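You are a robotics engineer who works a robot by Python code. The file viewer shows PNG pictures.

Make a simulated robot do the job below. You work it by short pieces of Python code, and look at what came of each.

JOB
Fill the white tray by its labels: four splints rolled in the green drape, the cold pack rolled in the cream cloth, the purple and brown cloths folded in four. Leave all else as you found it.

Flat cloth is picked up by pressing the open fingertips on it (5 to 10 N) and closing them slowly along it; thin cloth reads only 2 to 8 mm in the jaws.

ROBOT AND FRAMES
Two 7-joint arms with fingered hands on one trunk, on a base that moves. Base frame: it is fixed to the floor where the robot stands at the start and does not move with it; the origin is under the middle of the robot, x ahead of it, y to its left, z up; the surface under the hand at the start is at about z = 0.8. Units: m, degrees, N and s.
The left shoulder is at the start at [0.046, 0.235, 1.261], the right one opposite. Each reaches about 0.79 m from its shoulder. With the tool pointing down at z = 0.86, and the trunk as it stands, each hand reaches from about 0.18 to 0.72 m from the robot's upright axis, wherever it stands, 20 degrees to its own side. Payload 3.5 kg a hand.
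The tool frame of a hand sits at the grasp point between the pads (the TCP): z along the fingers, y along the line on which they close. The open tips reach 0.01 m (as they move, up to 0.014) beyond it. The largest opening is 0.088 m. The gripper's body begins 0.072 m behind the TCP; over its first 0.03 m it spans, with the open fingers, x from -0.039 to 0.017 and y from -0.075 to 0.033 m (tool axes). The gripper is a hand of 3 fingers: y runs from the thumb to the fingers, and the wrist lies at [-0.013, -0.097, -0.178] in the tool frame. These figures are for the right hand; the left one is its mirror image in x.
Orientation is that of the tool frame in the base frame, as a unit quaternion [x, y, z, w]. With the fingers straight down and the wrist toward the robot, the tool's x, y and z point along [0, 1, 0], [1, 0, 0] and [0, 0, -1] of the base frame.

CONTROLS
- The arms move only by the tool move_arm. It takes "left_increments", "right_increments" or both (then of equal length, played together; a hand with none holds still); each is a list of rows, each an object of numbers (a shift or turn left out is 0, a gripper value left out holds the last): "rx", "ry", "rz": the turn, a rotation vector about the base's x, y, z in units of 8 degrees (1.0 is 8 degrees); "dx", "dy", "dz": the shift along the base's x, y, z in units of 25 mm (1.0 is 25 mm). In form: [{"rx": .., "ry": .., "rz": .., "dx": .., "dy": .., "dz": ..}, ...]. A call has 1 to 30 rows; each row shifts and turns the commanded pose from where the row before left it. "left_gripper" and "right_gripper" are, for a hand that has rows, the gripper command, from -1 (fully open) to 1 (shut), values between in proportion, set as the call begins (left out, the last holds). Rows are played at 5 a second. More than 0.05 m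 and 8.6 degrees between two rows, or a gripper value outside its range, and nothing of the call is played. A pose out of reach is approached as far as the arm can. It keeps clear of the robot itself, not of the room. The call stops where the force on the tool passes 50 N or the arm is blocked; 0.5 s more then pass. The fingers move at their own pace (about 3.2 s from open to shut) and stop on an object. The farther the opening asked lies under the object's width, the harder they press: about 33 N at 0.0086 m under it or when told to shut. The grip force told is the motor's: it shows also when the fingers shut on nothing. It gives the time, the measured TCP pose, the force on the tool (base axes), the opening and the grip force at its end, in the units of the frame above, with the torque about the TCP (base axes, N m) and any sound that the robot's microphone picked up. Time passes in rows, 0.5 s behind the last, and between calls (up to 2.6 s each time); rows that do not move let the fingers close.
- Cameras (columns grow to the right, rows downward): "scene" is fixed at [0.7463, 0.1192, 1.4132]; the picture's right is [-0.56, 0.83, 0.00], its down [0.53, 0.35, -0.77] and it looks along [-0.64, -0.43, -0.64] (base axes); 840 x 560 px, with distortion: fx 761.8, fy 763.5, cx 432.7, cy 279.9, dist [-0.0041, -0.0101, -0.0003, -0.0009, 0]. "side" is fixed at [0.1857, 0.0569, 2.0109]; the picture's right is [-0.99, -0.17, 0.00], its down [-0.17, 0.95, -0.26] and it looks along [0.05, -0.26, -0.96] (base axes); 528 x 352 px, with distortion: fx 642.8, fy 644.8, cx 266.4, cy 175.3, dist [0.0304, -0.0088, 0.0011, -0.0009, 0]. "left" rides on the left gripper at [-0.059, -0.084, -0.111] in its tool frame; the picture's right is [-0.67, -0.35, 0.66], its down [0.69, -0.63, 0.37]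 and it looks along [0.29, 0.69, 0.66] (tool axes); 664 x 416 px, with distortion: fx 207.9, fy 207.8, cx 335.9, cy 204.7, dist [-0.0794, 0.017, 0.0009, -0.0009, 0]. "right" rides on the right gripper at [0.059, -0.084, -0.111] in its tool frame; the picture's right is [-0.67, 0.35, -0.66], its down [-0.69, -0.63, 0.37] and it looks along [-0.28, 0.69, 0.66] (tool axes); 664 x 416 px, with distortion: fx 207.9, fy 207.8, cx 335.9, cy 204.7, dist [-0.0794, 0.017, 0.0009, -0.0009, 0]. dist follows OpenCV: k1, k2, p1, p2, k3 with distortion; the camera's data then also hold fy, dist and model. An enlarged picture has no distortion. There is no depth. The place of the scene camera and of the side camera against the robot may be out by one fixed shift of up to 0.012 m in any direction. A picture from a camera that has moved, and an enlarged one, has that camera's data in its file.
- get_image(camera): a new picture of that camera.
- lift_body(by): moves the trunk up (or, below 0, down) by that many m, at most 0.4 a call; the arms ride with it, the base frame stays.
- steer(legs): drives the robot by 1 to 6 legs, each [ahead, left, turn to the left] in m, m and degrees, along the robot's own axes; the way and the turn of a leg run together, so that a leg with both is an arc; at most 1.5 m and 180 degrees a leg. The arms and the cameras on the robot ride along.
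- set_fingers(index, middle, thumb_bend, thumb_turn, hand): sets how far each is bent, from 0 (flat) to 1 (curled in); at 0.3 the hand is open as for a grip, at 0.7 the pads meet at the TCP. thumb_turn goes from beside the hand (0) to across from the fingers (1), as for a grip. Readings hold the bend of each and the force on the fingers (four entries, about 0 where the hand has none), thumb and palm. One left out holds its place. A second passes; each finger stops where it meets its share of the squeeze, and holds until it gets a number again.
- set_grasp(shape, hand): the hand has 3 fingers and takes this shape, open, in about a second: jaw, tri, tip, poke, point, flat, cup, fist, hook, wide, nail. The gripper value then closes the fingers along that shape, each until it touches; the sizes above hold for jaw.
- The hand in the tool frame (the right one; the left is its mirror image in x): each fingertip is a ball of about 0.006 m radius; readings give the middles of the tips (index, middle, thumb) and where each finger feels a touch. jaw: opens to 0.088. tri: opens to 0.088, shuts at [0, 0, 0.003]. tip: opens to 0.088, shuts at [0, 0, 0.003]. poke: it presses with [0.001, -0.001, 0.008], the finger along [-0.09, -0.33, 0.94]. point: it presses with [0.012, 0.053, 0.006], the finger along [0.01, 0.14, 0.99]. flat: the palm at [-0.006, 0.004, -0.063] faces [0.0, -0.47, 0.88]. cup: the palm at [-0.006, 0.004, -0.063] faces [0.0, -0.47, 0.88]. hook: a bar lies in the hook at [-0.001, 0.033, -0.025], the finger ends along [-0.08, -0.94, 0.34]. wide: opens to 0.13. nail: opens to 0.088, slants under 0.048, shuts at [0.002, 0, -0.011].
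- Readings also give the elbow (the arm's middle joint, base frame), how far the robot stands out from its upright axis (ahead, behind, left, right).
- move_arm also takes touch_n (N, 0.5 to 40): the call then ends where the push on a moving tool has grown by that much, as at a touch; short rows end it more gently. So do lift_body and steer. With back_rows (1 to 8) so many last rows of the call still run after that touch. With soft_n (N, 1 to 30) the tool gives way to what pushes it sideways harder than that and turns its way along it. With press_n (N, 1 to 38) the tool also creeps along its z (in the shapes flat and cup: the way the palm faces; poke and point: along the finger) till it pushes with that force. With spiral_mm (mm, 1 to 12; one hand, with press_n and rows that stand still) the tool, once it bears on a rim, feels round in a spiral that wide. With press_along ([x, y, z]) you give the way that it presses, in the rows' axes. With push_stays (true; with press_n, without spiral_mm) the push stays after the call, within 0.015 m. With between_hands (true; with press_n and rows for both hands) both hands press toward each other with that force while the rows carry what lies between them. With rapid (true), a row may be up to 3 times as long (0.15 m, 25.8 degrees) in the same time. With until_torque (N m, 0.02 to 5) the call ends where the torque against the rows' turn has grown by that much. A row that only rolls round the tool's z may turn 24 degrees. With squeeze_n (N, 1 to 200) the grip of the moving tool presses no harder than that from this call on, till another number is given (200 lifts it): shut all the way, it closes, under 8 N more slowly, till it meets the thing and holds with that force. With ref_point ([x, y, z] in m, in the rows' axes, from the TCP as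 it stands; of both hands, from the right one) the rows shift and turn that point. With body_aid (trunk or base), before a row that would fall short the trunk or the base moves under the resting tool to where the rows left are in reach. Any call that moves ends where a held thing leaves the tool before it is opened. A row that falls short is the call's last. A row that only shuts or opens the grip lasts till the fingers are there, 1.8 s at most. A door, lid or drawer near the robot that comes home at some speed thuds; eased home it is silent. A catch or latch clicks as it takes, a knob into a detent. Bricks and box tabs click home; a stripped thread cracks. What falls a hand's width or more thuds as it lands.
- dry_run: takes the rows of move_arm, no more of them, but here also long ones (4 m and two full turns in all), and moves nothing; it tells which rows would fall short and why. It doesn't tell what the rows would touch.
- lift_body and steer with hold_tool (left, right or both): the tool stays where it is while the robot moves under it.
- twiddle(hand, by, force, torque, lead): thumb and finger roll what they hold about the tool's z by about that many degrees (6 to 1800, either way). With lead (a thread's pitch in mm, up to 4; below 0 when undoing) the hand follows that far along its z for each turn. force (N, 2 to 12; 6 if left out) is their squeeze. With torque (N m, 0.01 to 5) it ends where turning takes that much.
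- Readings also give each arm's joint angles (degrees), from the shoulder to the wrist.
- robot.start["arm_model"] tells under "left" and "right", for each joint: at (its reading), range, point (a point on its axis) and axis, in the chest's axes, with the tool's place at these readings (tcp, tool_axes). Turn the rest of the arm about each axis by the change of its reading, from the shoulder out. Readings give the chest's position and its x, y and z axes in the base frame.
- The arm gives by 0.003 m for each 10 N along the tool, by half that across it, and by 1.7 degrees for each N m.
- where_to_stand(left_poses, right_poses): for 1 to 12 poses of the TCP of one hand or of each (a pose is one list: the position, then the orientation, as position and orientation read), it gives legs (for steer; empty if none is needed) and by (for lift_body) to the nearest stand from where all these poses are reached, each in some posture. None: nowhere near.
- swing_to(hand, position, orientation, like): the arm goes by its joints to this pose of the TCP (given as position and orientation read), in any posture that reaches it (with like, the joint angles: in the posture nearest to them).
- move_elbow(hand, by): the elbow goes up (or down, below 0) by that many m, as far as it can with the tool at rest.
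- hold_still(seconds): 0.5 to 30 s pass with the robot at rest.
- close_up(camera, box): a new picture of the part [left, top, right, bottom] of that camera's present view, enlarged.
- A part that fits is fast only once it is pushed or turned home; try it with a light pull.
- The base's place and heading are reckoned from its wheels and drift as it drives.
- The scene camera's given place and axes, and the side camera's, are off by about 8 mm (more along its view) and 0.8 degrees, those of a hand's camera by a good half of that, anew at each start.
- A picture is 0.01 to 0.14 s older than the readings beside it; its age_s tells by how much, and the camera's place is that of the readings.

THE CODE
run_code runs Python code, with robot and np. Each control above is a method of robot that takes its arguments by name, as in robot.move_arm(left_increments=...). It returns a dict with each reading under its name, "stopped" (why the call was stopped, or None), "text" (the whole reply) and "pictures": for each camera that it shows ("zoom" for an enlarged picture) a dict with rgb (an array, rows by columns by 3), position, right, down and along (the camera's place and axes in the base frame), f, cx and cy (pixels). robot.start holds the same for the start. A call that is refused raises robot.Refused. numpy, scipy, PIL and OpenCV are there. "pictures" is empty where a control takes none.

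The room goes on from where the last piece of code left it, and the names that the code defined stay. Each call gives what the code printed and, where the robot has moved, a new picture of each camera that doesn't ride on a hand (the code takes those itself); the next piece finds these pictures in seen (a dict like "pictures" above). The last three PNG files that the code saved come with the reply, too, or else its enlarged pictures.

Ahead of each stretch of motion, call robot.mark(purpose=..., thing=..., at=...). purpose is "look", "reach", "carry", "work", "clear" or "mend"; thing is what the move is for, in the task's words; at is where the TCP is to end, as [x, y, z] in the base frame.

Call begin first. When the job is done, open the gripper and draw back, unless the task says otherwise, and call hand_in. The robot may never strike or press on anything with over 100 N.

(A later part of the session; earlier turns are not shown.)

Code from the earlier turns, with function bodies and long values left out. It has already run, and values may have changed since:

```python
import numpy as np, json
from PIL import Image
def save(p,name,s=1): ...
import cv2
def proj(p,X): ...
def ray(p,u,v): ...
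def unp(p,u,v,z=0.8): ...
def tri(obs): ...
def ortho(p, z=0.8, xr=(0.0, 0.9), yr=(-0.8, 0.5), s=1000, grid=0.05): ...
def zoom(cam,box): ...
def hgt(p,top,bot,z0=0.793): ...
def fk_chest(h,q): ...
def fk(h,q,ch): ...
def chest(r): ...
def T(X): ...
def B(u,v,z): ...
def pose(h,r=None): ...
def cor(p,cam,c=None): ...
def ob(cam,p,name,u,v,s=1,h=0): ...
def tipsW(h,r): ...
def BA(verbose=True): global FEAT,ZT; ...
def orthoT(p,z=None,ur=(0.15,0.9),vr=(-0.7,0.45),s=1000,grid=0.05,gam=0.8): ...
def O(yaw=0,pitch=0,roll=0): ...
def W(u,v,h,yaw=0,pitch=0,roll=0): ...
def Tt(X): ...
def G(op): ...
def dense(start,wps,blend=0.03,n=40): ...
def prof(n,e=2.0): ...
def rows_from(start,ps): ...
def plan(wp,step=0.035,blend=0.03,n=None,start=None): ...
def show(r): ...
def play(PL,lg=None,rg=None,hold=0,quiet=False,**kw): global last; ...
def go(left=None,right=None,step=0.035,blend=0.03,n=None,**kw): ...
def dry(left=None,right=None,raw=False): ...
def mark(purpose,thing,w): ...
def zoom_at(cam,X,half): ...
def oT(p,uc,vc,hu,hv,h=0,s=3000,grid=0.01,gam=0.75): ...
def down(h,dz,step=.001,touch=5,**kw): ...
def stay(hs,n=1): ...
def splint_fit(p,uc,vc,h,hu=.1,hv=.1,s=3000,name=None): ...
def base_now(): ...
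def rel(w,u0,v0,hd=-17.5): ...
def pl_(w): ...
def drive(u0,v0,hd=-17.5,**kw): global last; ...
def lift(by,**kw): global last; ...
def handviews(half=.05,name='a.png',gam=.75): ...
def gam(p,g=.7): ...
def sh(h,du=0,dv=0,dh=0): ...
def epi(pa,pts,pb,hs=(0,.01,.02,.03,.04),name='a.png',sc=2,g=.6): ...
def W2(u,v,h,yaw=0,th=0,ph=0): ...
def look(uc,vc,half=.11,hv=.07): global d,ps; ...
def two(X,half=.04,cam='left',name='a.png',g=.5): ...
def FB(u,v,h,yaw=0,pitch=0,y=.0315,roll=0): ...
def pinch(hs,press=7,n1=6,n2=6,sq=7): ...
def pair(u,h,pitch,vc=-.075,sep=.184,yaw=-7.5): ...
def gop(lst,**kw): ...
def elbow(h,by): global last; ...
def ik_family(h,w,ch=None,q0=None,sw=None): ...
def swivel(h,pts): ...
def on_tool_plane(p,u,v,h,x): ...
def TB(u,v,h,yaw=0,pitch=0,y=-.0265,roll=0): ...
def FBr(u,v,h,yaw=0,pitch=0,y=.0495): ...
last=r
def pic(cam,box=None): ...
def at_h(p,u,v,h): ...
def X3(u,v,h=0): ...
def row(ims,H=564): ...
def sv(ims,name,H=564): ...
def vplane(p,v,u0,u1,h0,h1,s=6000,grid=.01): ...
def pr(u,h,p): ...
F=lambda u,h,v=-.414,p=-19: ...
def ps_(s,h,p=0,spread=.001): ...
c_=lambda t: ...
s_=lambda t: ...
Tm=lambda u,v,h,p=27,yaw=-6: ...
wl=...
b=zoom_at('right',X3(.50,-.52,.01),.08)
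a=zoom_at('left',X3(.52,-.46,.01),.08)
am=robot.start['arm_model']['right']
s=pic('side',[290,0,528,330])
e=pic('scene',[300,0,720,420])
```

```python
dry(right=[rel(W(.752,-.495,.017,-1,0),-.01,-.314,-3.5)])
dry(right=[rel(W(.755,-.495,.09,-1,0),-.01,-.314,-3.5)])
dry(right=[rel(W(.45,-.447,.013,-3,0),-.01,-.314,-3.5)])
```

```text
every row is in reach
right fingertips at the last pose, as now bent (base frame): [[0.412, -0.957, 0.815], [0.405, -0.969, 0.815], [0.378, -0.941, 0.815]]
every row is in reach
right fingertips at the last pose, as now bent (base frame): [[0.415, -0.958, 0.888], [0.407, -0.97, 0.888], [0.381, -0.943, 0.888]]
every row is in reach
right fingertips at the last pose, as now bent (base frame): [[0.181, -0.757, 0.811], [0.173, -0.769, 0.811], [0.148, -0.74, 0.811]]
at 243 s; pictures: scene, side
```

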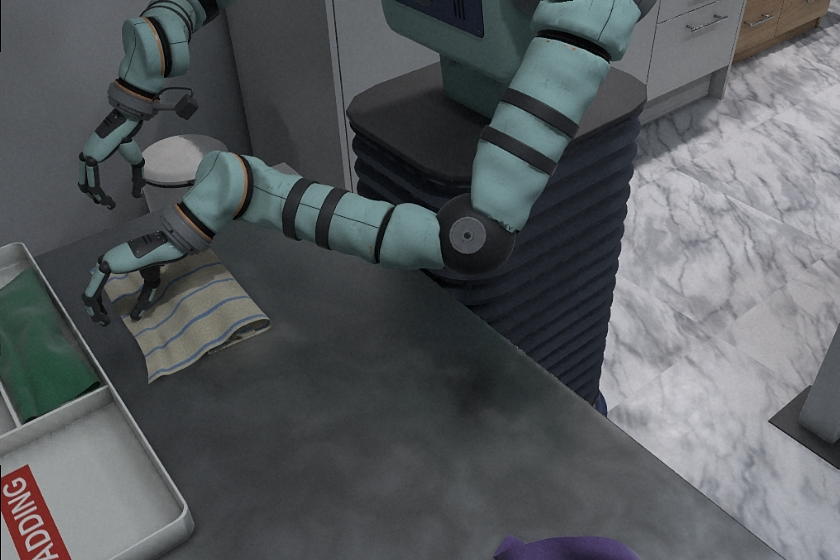

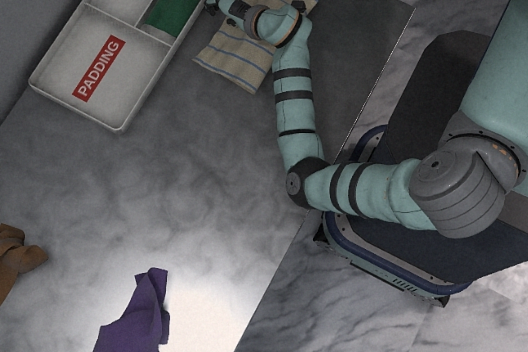

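```python
wl=[W(.545,-.43,.05,-5,20),W(.47,-.31,.10,-3,12),W(.39,-.19,.12,0,10)]
wr=rel(W(.45,-.447,.07,-3,0),-.01,-.314,-3.5)
mark('clear','cream cloth',wl[-1])
go(left=wl,right=[wr],lg=G(.03),rg=-1)
print(Tt(np.array(last['left_elbow'])).round(3),Tt(np.array(last['right_elbow'])).round(3))
mark('reach','cold pack rolled in the cream cloth',W(.45,-.447,.07,-3,0))
drive(-.01,-.314,-3.5)
b=pic('right');e=zoom_at('scene',X3(.48,-.44,.0),.14)
Image.fromarray(np.hstack([oT(b,.55,-.46,.2,.17,0.002,s=2200,grid=.02),oT(e,.55,-.46,.2,.17,0.002,s=2200,grid=.02)])).save('a.png')
```

```text
t=245.9 stopped=None
 l uvh=[ 0.3899 -0.1895  0.121 ] ypr=[-0.3 10.  -0.5] F=[-0.3 -2.1  0.5] op=0.0289 gf=0.1 ff=[0.0, 0.0, 0.0, 0.1, 0.0, 0.1] q=[  12   41   -9  141   55 -108   73]
 r uvh=[ 0.3867 -0.6793  0.0699] ypr=[-17.3   0.3  -0. ] F=[-1.1  0.7 -0.4] op=0.0829 gf=0.2 ff=[0.1, 0.0, 0.0, 0.1, 0.0, 0.0] q=[  32   61  -41  134   62 -114  118]
[ 0.084 -0.006  0.131] [ 0.153 -0.915  0.224]
t=247.7 stopped=None
 l uvh=[0.3298 0.0295 0.1209] ypr=[14.2  9.9 -0.4] F=[-2.1 -2.   0.4] op=0.0289 gf=0.0 ff=[0.1, 0.1, 0.0, 0.0, 0.1, 0.1] q=[  13   41   -9  141   55 -109   73]
 r uvh=[ 0.449  -0.4454  0.0703] ypr=[-2.9  0.3 -0. ] F=[-0.6  0.5 -0.8] op=0.0829 gf=0.1 ff=[0.0, 0.0, 0.0, 0.0, 0.1, 0.1] q=[  32   61  -41  134   62 -114  118]
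base [-0.015 -0.315  0.   ] -3.0 [0.48, 0.25, 0.5, 0.55]
at 248 s; pictures: scene, side, a.png
```

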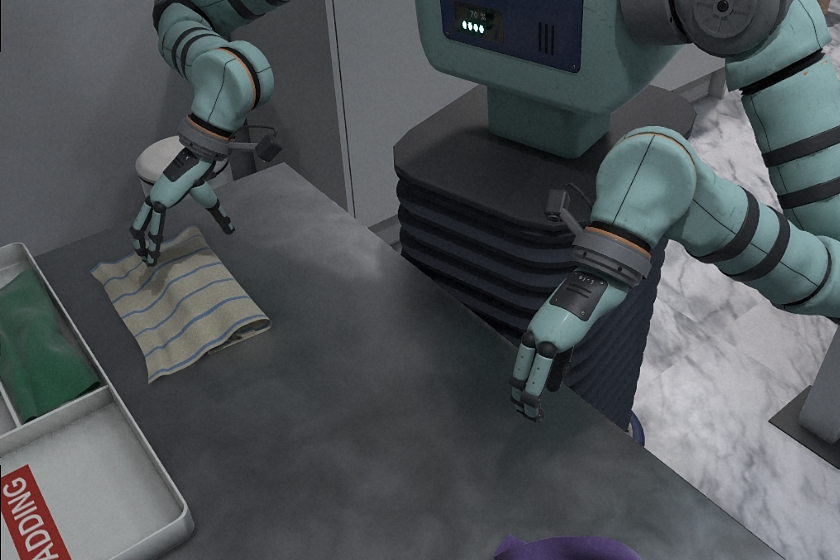

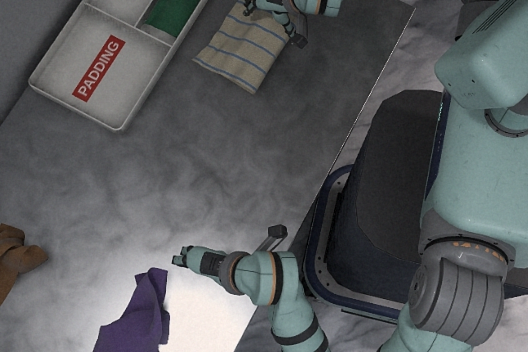

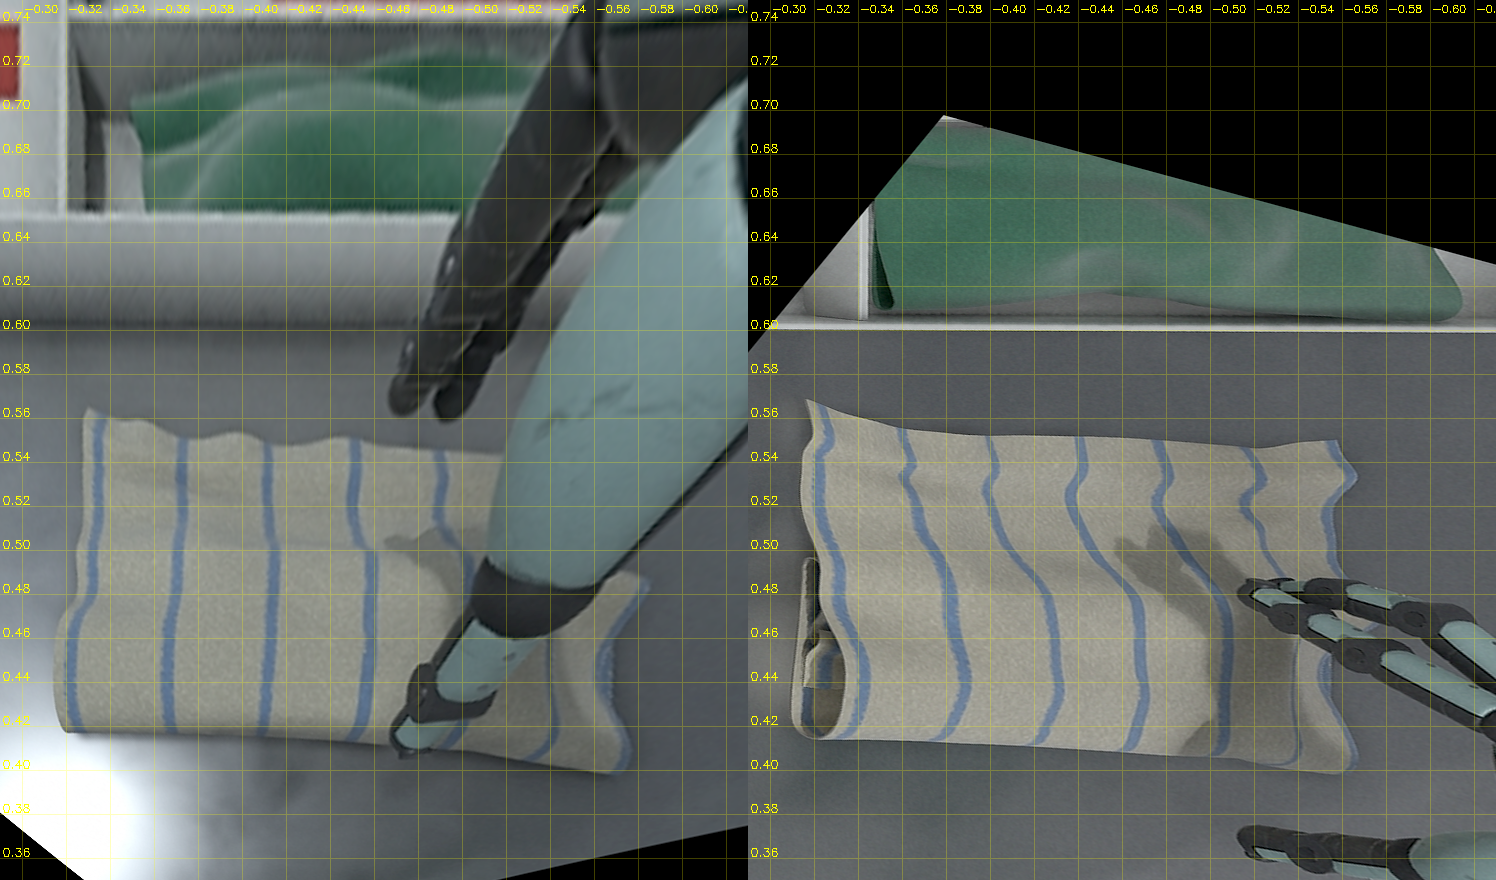

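```python
w=W(.4498,-.441,.0132,-3,0)
mark('reach','cold pack rolled in the cream cloth',w)
go(right=[W(.4498,-.441,.04,-3,0),w],n=7,blend=.01)
print([Tt(x).round(4) for x in tipsW('right',last)])
two(X3(.45,-.441,.01),.07,'right','a.png',.7)
```

```text
t=249.4 stopped=None
 l uvh=[0.33   0.029  0.1209] ypr=[14.2  9.8 -0.3] F=[-2.  -2.1 -0.1] op=0.0289 gf=0.1 ff=[0.0, 0.0, 0.0, 0.1, 0.0, 0.1] q=[  13   41   -9  141   55 -109   73]
 r uvh=[ 0.4497 -0.4414  0.0133] ypr=[-2.9  0.3 -0. ] F=[-1.  -0.1  0.6] op=0.0829 gf=0.1 ff=[0.1, 0.0, 0.1, 0.0, 0.0, 0.0] q=[  28   56  -46  128   49 -105  114]
[array([ 0.4989, -0.4384,  0.0113]), array([ 0.4992, -0.4532,  0.0098]), array([ 0.3996, -0.4388,  0.012 ])]
at 249 s; pictures: scene, side, a.png
```

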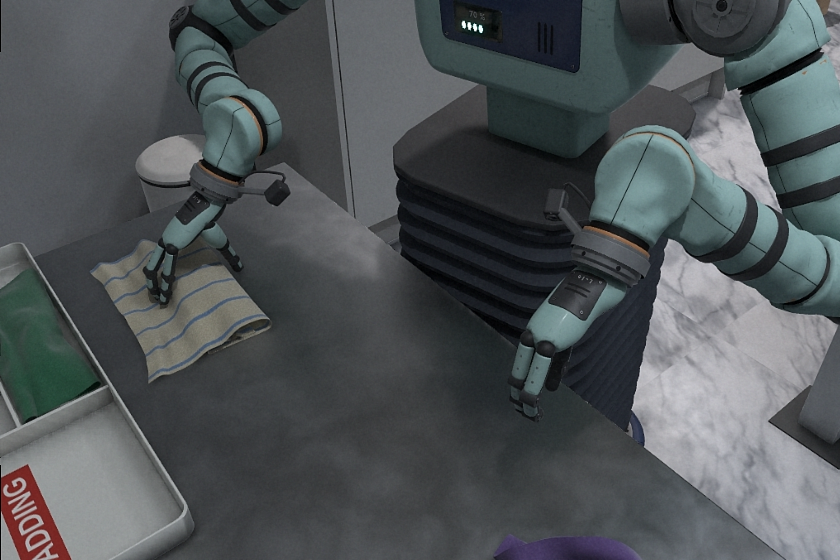

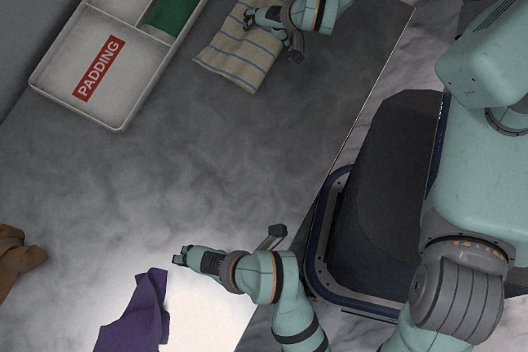

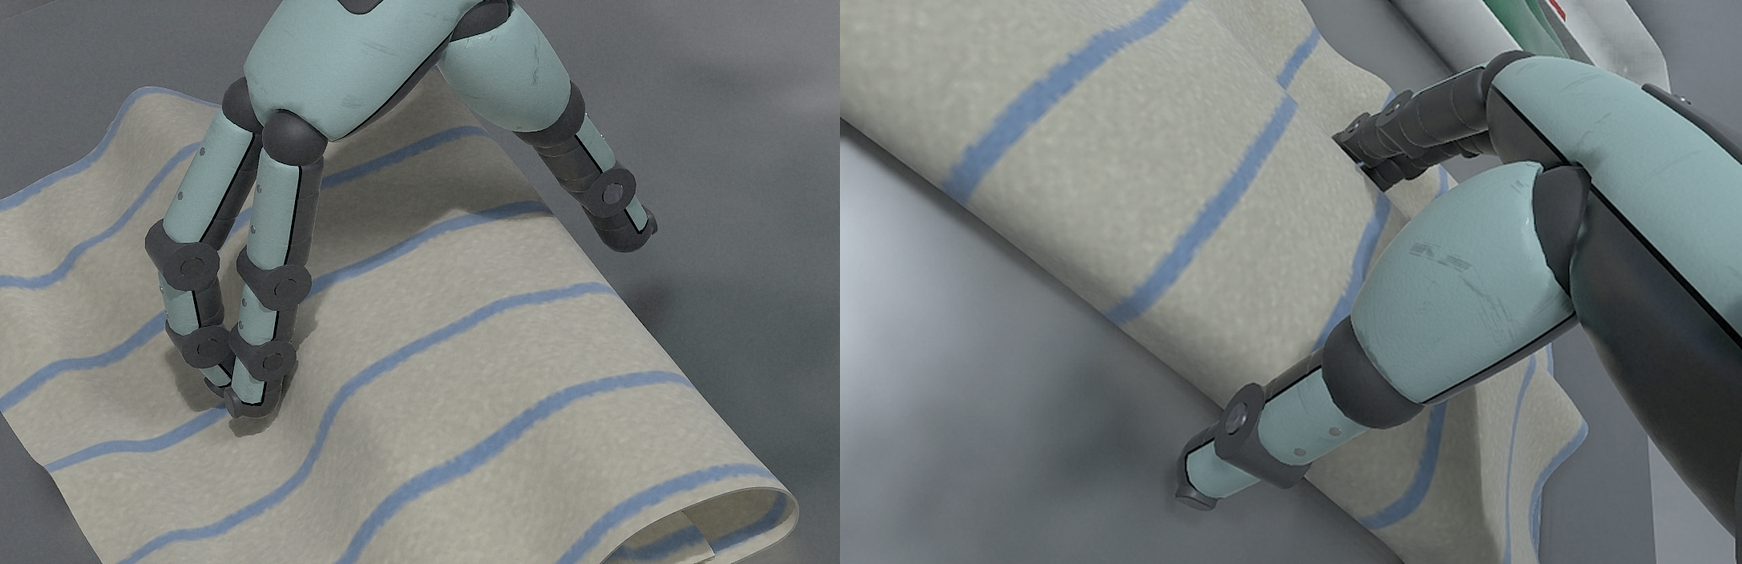

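```python
w=W(.4498,-.441,.0122,-3,0)
play({'right':[w]*5},rg=1,squeeze_n=12)
print([Tt(x).round(4) for x in tipsW('right',last)])
mark('carry','cold pack rolled in the cream cloth',W(.752,-.49,.017,-1,0))
go(right=[W(.451,-.441,.025,-3),W(.456,-.443,.05,-3),W(.475,-.448,.085,-2.5)],n=8,blend=.015)
two(X3(.475,-.448,.06),.12,'right','a.png',.7)
a=zoom_at('left',X3(.475,-.448,.06),.12);Image.fromarray(gam(a,.7)).save('b.png')
```

```text
t=250.9 stopped=None
 l uvh=[0.33   0.029  0.1209] ypr=[14.2  9.9 -0.4] F=[-2.  -2.  -0.1] op=0.0289 gf=0.0 ff=[0.1, 0.1, 0.1, 0.1, 0.0, 0.0] q=[  13   41   -9  141   55 -109   73]
 r uvh=[ 0.45   -0.4408  0.0124] ypr=[-2.9 -0.1  0.3] F=[-0.5 -0.1  2.1] op=0.0713 gf=12.1 ff=[0.3, 0.0, 0.1, 0.1, 0.9, 0.0] q=[  28   56  -46  127   49 -104  114]
[array([ 0.4947, -0.4373,  0.0084]), array([ 0.4909, -0.4516,  0.0093]), array([ 0.4079, -0.4386,  0.0106])]
t=252.8 stopped=None
 l uvh=[0.3303 0.029  0.1209] ypr=[14.2  9.8 -0.3] F=[-2.2 -2.1 -0.1] op=0.0289 gf=0.0 ff=[0.0, 0.0, 0.1, 0.1, 0.0, 0.1] q=[  13   41   -9  141   56 -109   74]
 r uvh=[ 0.4752 -0.4483  0.0848] ypr=[-2.9 -0.2 -0.3] F=[ 0.7  1.  -2. ] op=0.0713 gf=11.6 ff=[0.6, 0.0, 0.0, 0.0, 1.6, 0.1] q=[  35   61  -39  130   66 -112  115]
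Traceback (most recent call last):
  File "code113", line 8, in <module>
    a=zoom_at('left',X3(.475,-.448,.06),.12);Image.fromarray(gam(a,.7)).save('b.png')
  File "code10", line 9, in zoom_at
    return pic(cam,[max(c[0]-hw,0),max(c[1]-hh,0),min(c[0]+hw,Wd),min(c[1]+hh,H)])
  File "code71", line 4, in pic
    p=robot.get_image(camera=cam)['pictures'][cam] if box is None else zoom(cam,box)
                                                                       ~~~~^^^^^^^^^
  File "code4", line 3, in zoom
    return robot.close_up(camera=cam,box=[int(b) for b in box])['pictures']['zoom']
                                          ~~~^^^
ValueError: cannot convert float NaN to integer
at 254 s; pictures: scene, side, a.png
```

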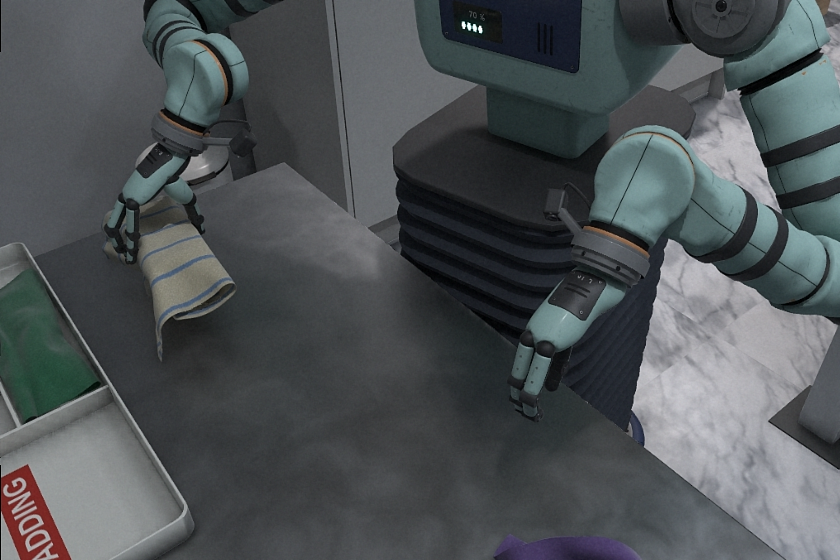

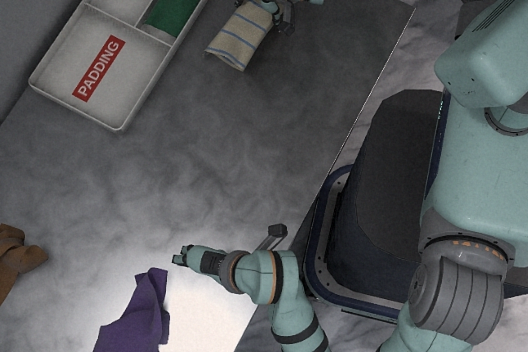

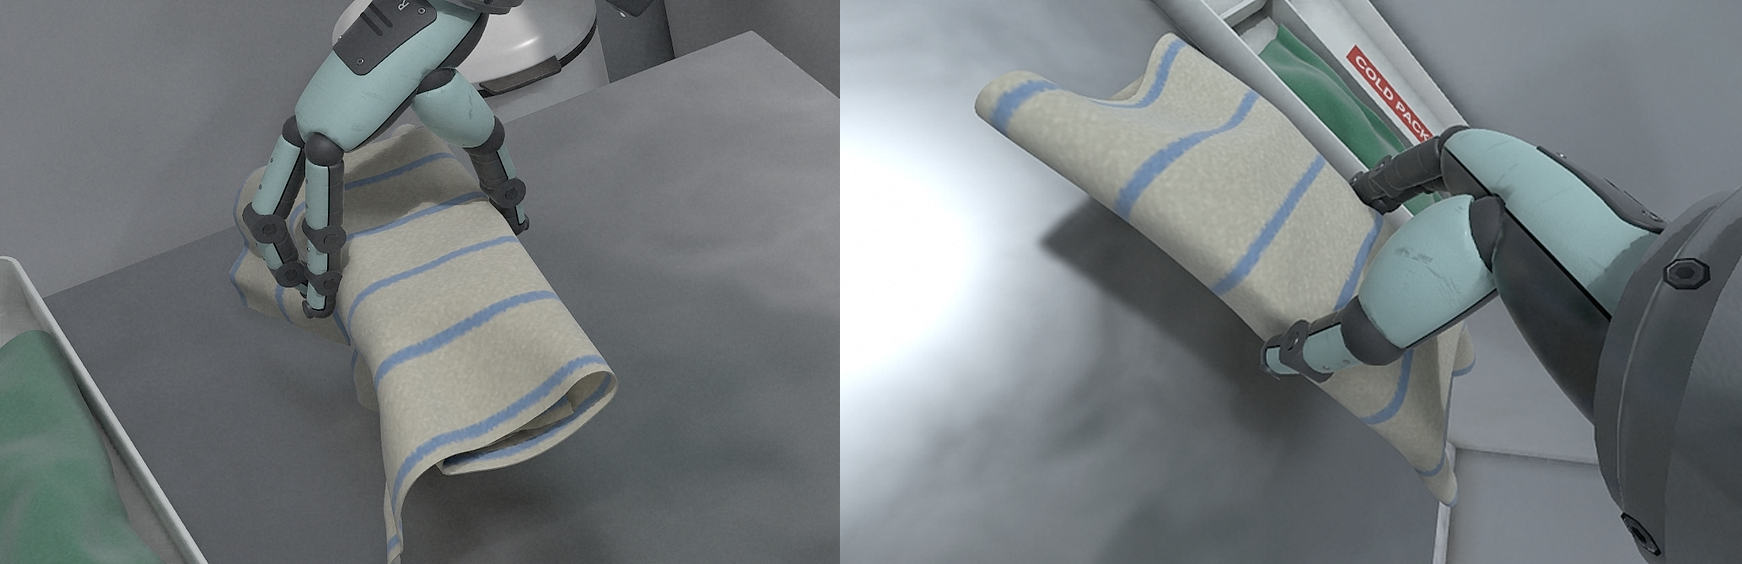

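```python
e=zoom_at('scene',X3(.51,-.38,.05),.09);s=zoom_at('side',X3(.50,-.36,.05),.09);b=pic('right')
Image.fromarray(np.hstack([gam(e,.7),cv2.resize(gam(s,.7),(841,564))])).save('a.png')
b2=zoom_at('right',X3(.72,-.45,.01),.2)
Image.fromarray(np.hstack([oT(b2,.70,-.48,.14,.2,0.027,s=2200,grid=.02),oT(b2,.70,-.48,.14,.2,0.003,s=2200,grid=.02)])).save('b.png')
print(s['rgb'].shape)
```

```text
(354, 528, 3)
at 254 s; pictures: a.png, b.png
```

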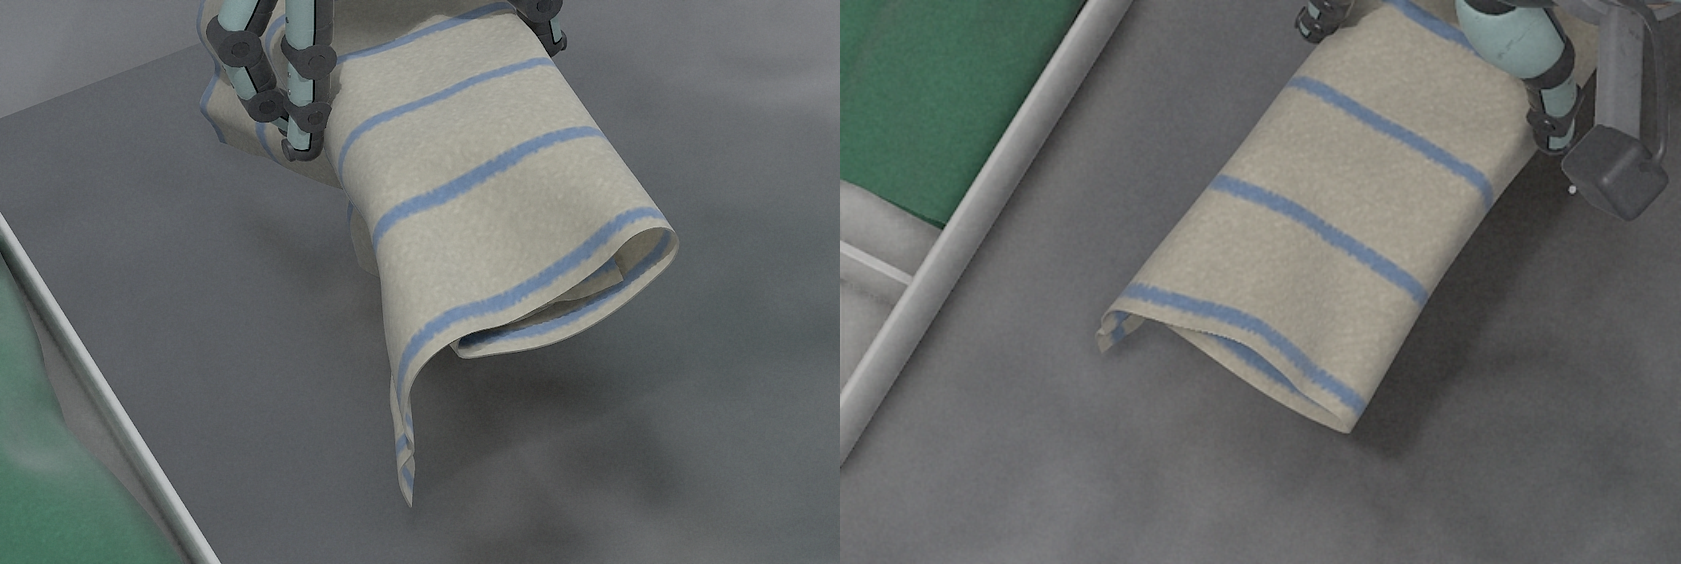

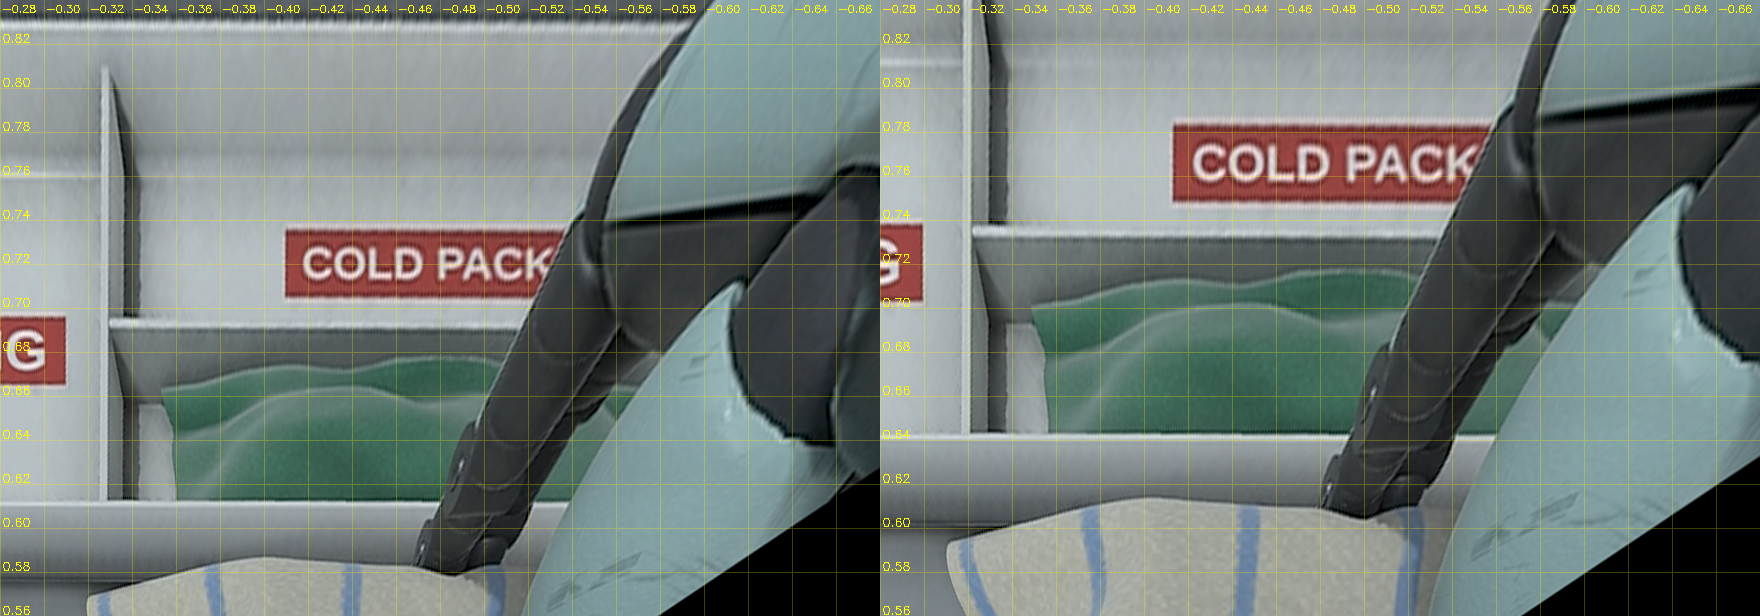

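```python
k=528/841
for nm,p1,p2 in[('tail',(411,506),(1102-840,352)),('innerfold',(452,345),(1170-840,327)),('near',(679,238),(1352-840,432))]:
    X,res=tri([(e,*p1),(s,p2[0]*k,p2[1]*k)]);print(nm,Tt(X).round(4),res)
print(at_h(e,222,142,.03).round(3),at_h(e,222,142,.02).round(3))
wp=[W(.53,-.47,.108,-1.5),W(.60,-.487,.112,-.5),W(.645,-.488,.10,-.5),W(.685,-.488,.066,-.5),W(.72,-.488,.052,-.5),W(.750,-.488,.046,-.5)]
dry(right=wp+[W(.751,-.488,.018,-.5)])
```

```text
tail [ 0.5461 -0.3288  0.0116] [0.0001 0.0001]
innerfold [ 0.5173 -0.3296  0.0615] [0.002 0.002]
near [ 0.4449 -0.3198  0.0724] [0.0004 0.0004]
[ 0.528 -0.525  0.03 ] [ 0.526 -0.54   0.02 ]
every row is in reach
right fingertips at the last pose, as now bent (base frame): [[0.612, -0.687, 0.815], [0.604, -0.7, 0.816], [0.529, -0.666, 0.817]]
at 254 s; pictures: scene, side
```

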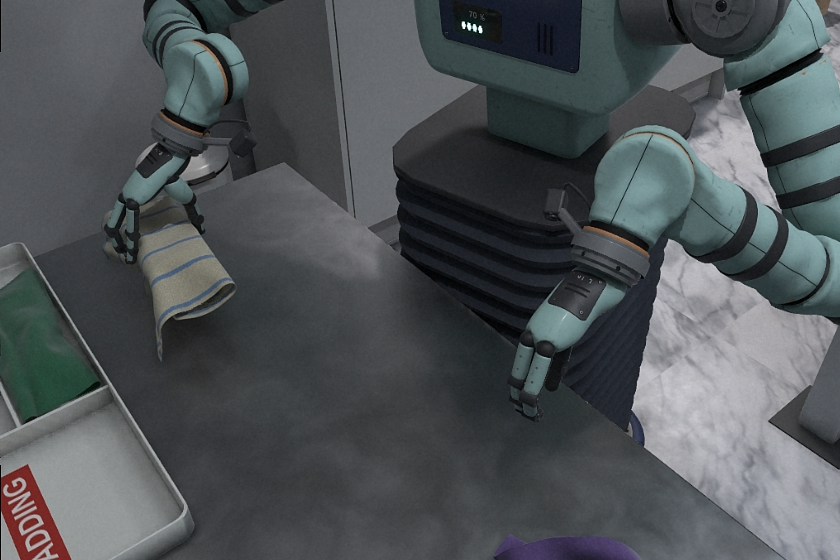

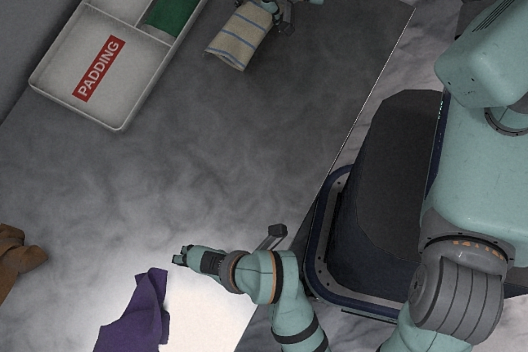

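```python
wp=[W(.52,-.468,.108,-1.8),W(.585,-.487,.108,-.5),W(.625,-.488,.092,-.5),W(.655,-.488,.071,-.5),W(.688,-.488,.060,-.5),W(.722,-.488,.053,-.5)]
mark('carry','cold pack rolled in the cream cloth',W(.751,-.488,.018,-.5))
go(right=wp,step=.02,blend=.015)
e=pic('scene',[0,200,330,420]);s=pic('side',[20,0,170,100]);b=zoom_at('right',X3(.73,-.45,.03),.13)
Image.fromarray(np.hstack([gam(e,.7),cv2.resize(gam(s,.7),(841,564))])).save('a.png');Image.fromarray(gam(b,.7)).save('b.png')
```

```text
t=257.1 stopped=None
 l uvh=[0.3302 0.0289 0.1208] ypr=[14.2  9.8 -0.3] F=[-1.9 -2.1 -0.1] op=0.0289 gf=0.0 ff=[0.0, 0.0, 0.1, 0.1, 0.1, 0.0] q=[  13   41   -9  141   56 -109   74]
 r uvh=[ 0.7223 -0.4877  0.0523] ypr=[-0.5  0.1 -0.1] F=[-0.7  0.4 -1.7] op=0.0713 gf=12.5 ff=[0.2, 0.1, 0.0, 0.1, 1.4, 0.0] q=[ 56  46 -37  63  59 -70  58]
at 257 s; pictures: scene, side, a.png, b.png
```

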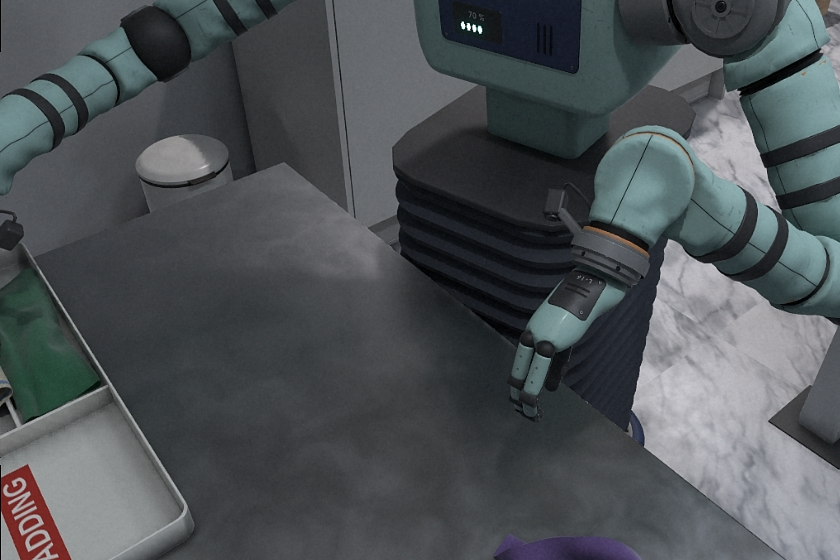

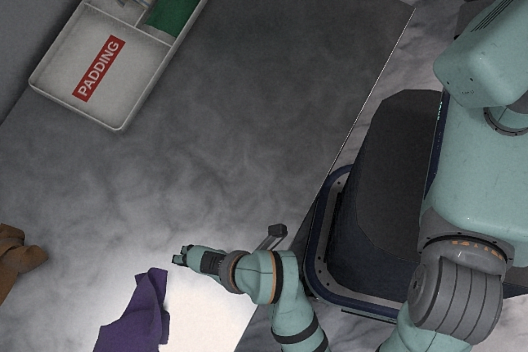

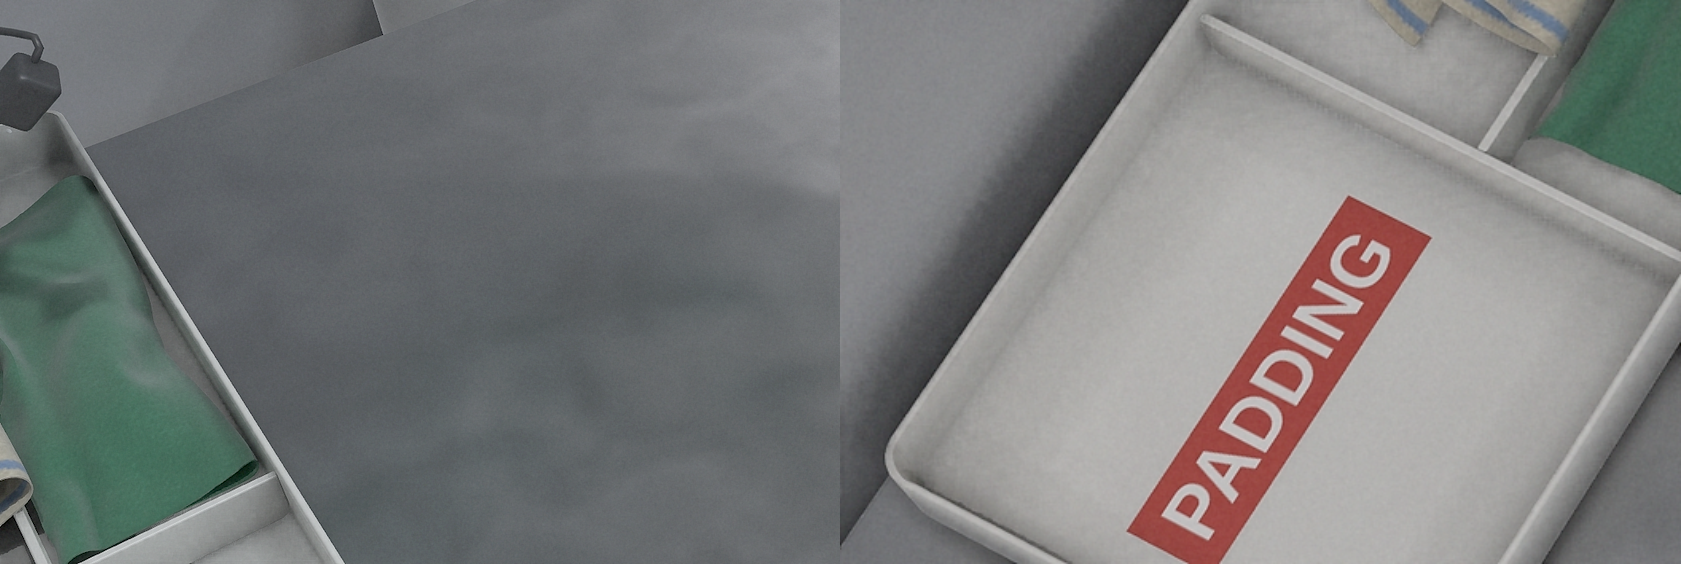

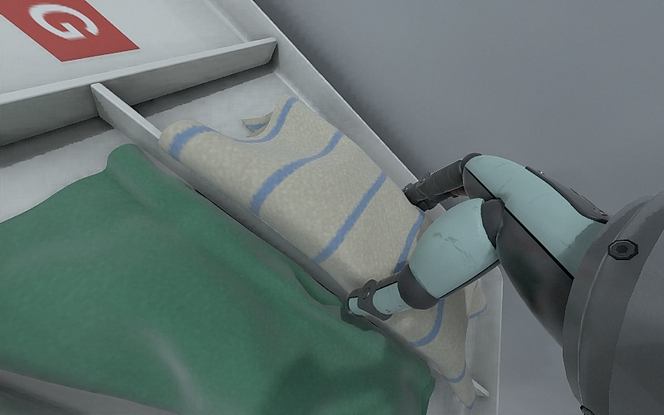

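```python
b=pic('right');print(proj(b,X3(.75,-.6,.02)))
b2=zoom_at('right',X3(.74,-.60,.025),.07);b3=zoom_at('right',X3(.74,-.38,.025),.05)
Image.fromarray(np.hstack([gam(b2,.7),gam(b3,.7)])).resize((1992,624),Image.BICUBIC).save('b.png')
```

```text
[388.85877956 295.21408244]
at 257 s; pictures: b.png
```

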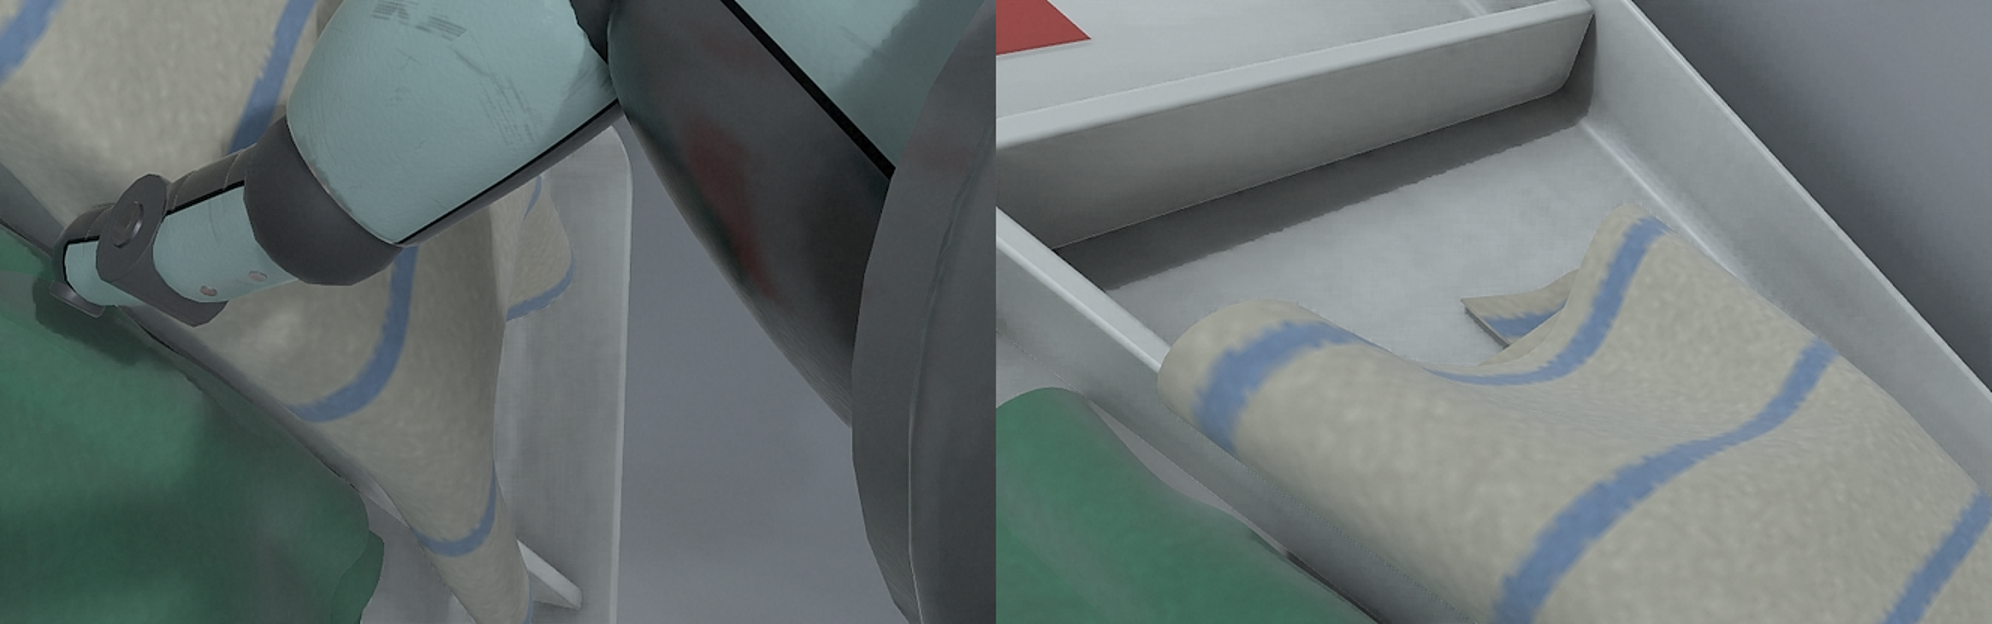

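```python
go(right=[W(.742,-.488,.049,-.5),W(.7515,-.488,.043,-.5),W(.751,-.488,.028,-.5)],n=5,blend=.008)
b=zoom_at('right',X3(.75,-.47,.02),.09);s=pic('side',[20,0,170,100])
Image.fromarray(np.hstack([cv2.resize(gam(b,.7),(902,564)),cv2.resize(gam(s,.7),(841,564))])).save('a.png')
```

```text
t=259.0 stopped=None
 l uvh=[0.3302 0.029  0.1208] ypr=[14.2  9.8 -0.3] F=[-1.9 -2.2  0.1] op=0.0289 gf=0.0 ff=[0.1, 0.1, 0.0, 0.1, 0.0, 0.1] q=[  13   41   -9  141   56 -109   74]
 r uvh=[ 0.75   -0.4887  0.0287] ypr=[-0.5 -0.   0. ] F=[-0.9  0.1 -1. ] op=0.0713 gf=12.3 ff=[0.2, 0.1, 0.1, 0.0, 1.3, 0.0] q=[ 60  40 -38  45  57 -61  47]
at 259 s; pictures: scene, side, a.png
```

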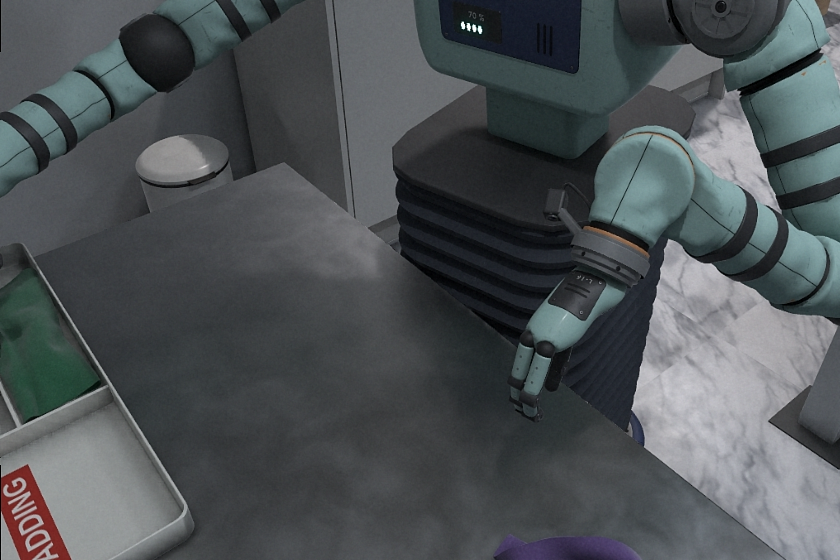

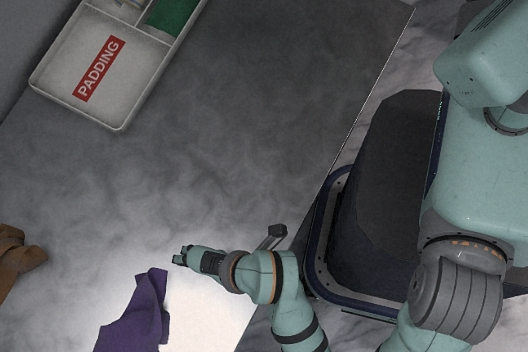

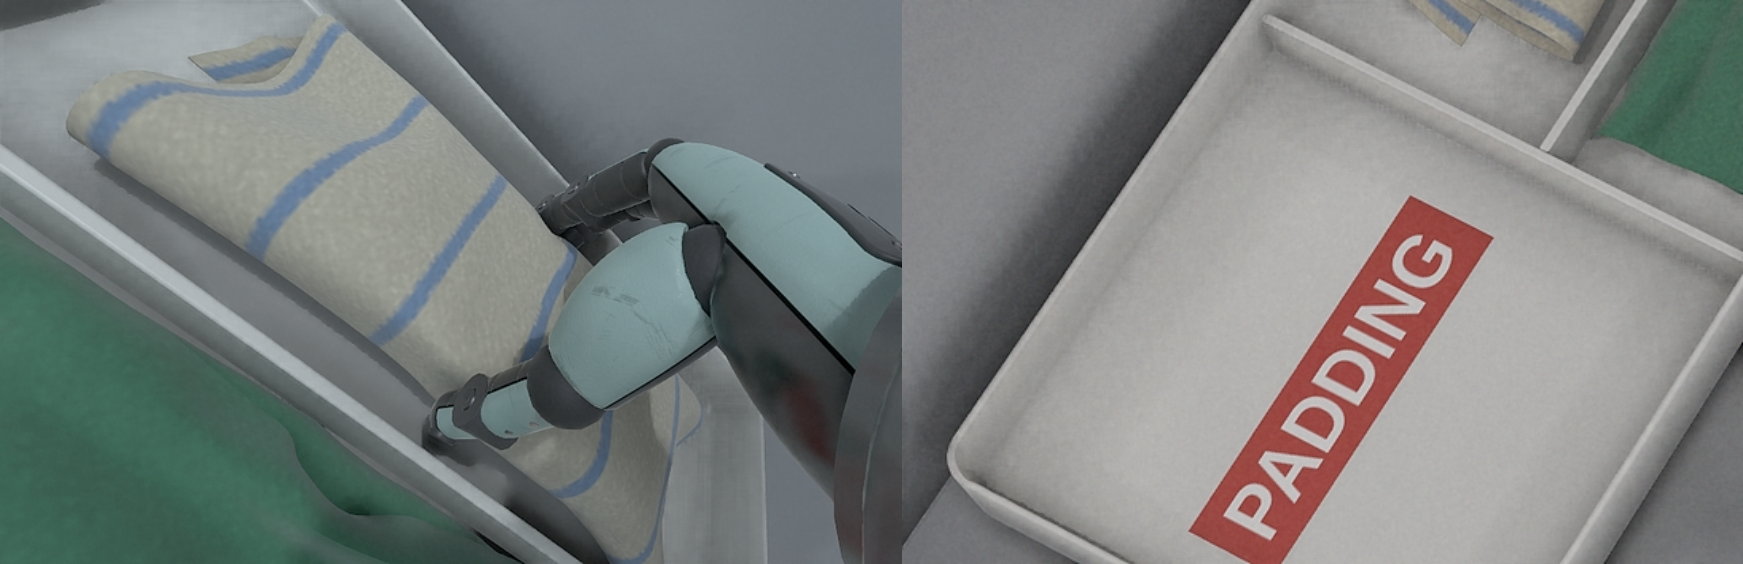

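```python
play({'right':[W(.7505,-.4885,h,-.5) for h in (.025,.022,.020,.018,.0168,.0158)]},touch_n=6)
b=zoom_at('right',X3(.75,-.47,.02),.09);s=pic('side',[20,0,170,100])
Image.fromarray(np.hstack([cv2.resize(gam(b,.7),(902,564)),cv2.resize(gam(s,.7),(841,564))])).save('a.png')
```

```text
t=261.1 stopped=stopped in row 6 (right hand): the force on the tool changed by as much as was asked; the commanded pose now lies on the row's line, as far along as the tool got
 l uvh=[0.33   0.029  0.1209] ypr=[14.2  9.9 -0.4] F=[-1.9 -2.1 -0.1] op=0.0289 gf=0.1 ff=[0.0, 0.0, 0.1, 0.1, 0.1, 0.1] q=[  13   41   -9  141   56 -109   74]
 r uvh=[ 0.7509 -0.488   0.0197] ypr=[-0.5  0.2  0. ] F=[-1.4 -0.1  2.2] op=0.0713 gf=12.0 ff=[0.4, 0.1, 0.0, 0.0, 1.4, 0.0] q=[ 61  38 -38  43  57 -59  46]
at 261 s; pictures: scene, side, a.png
```

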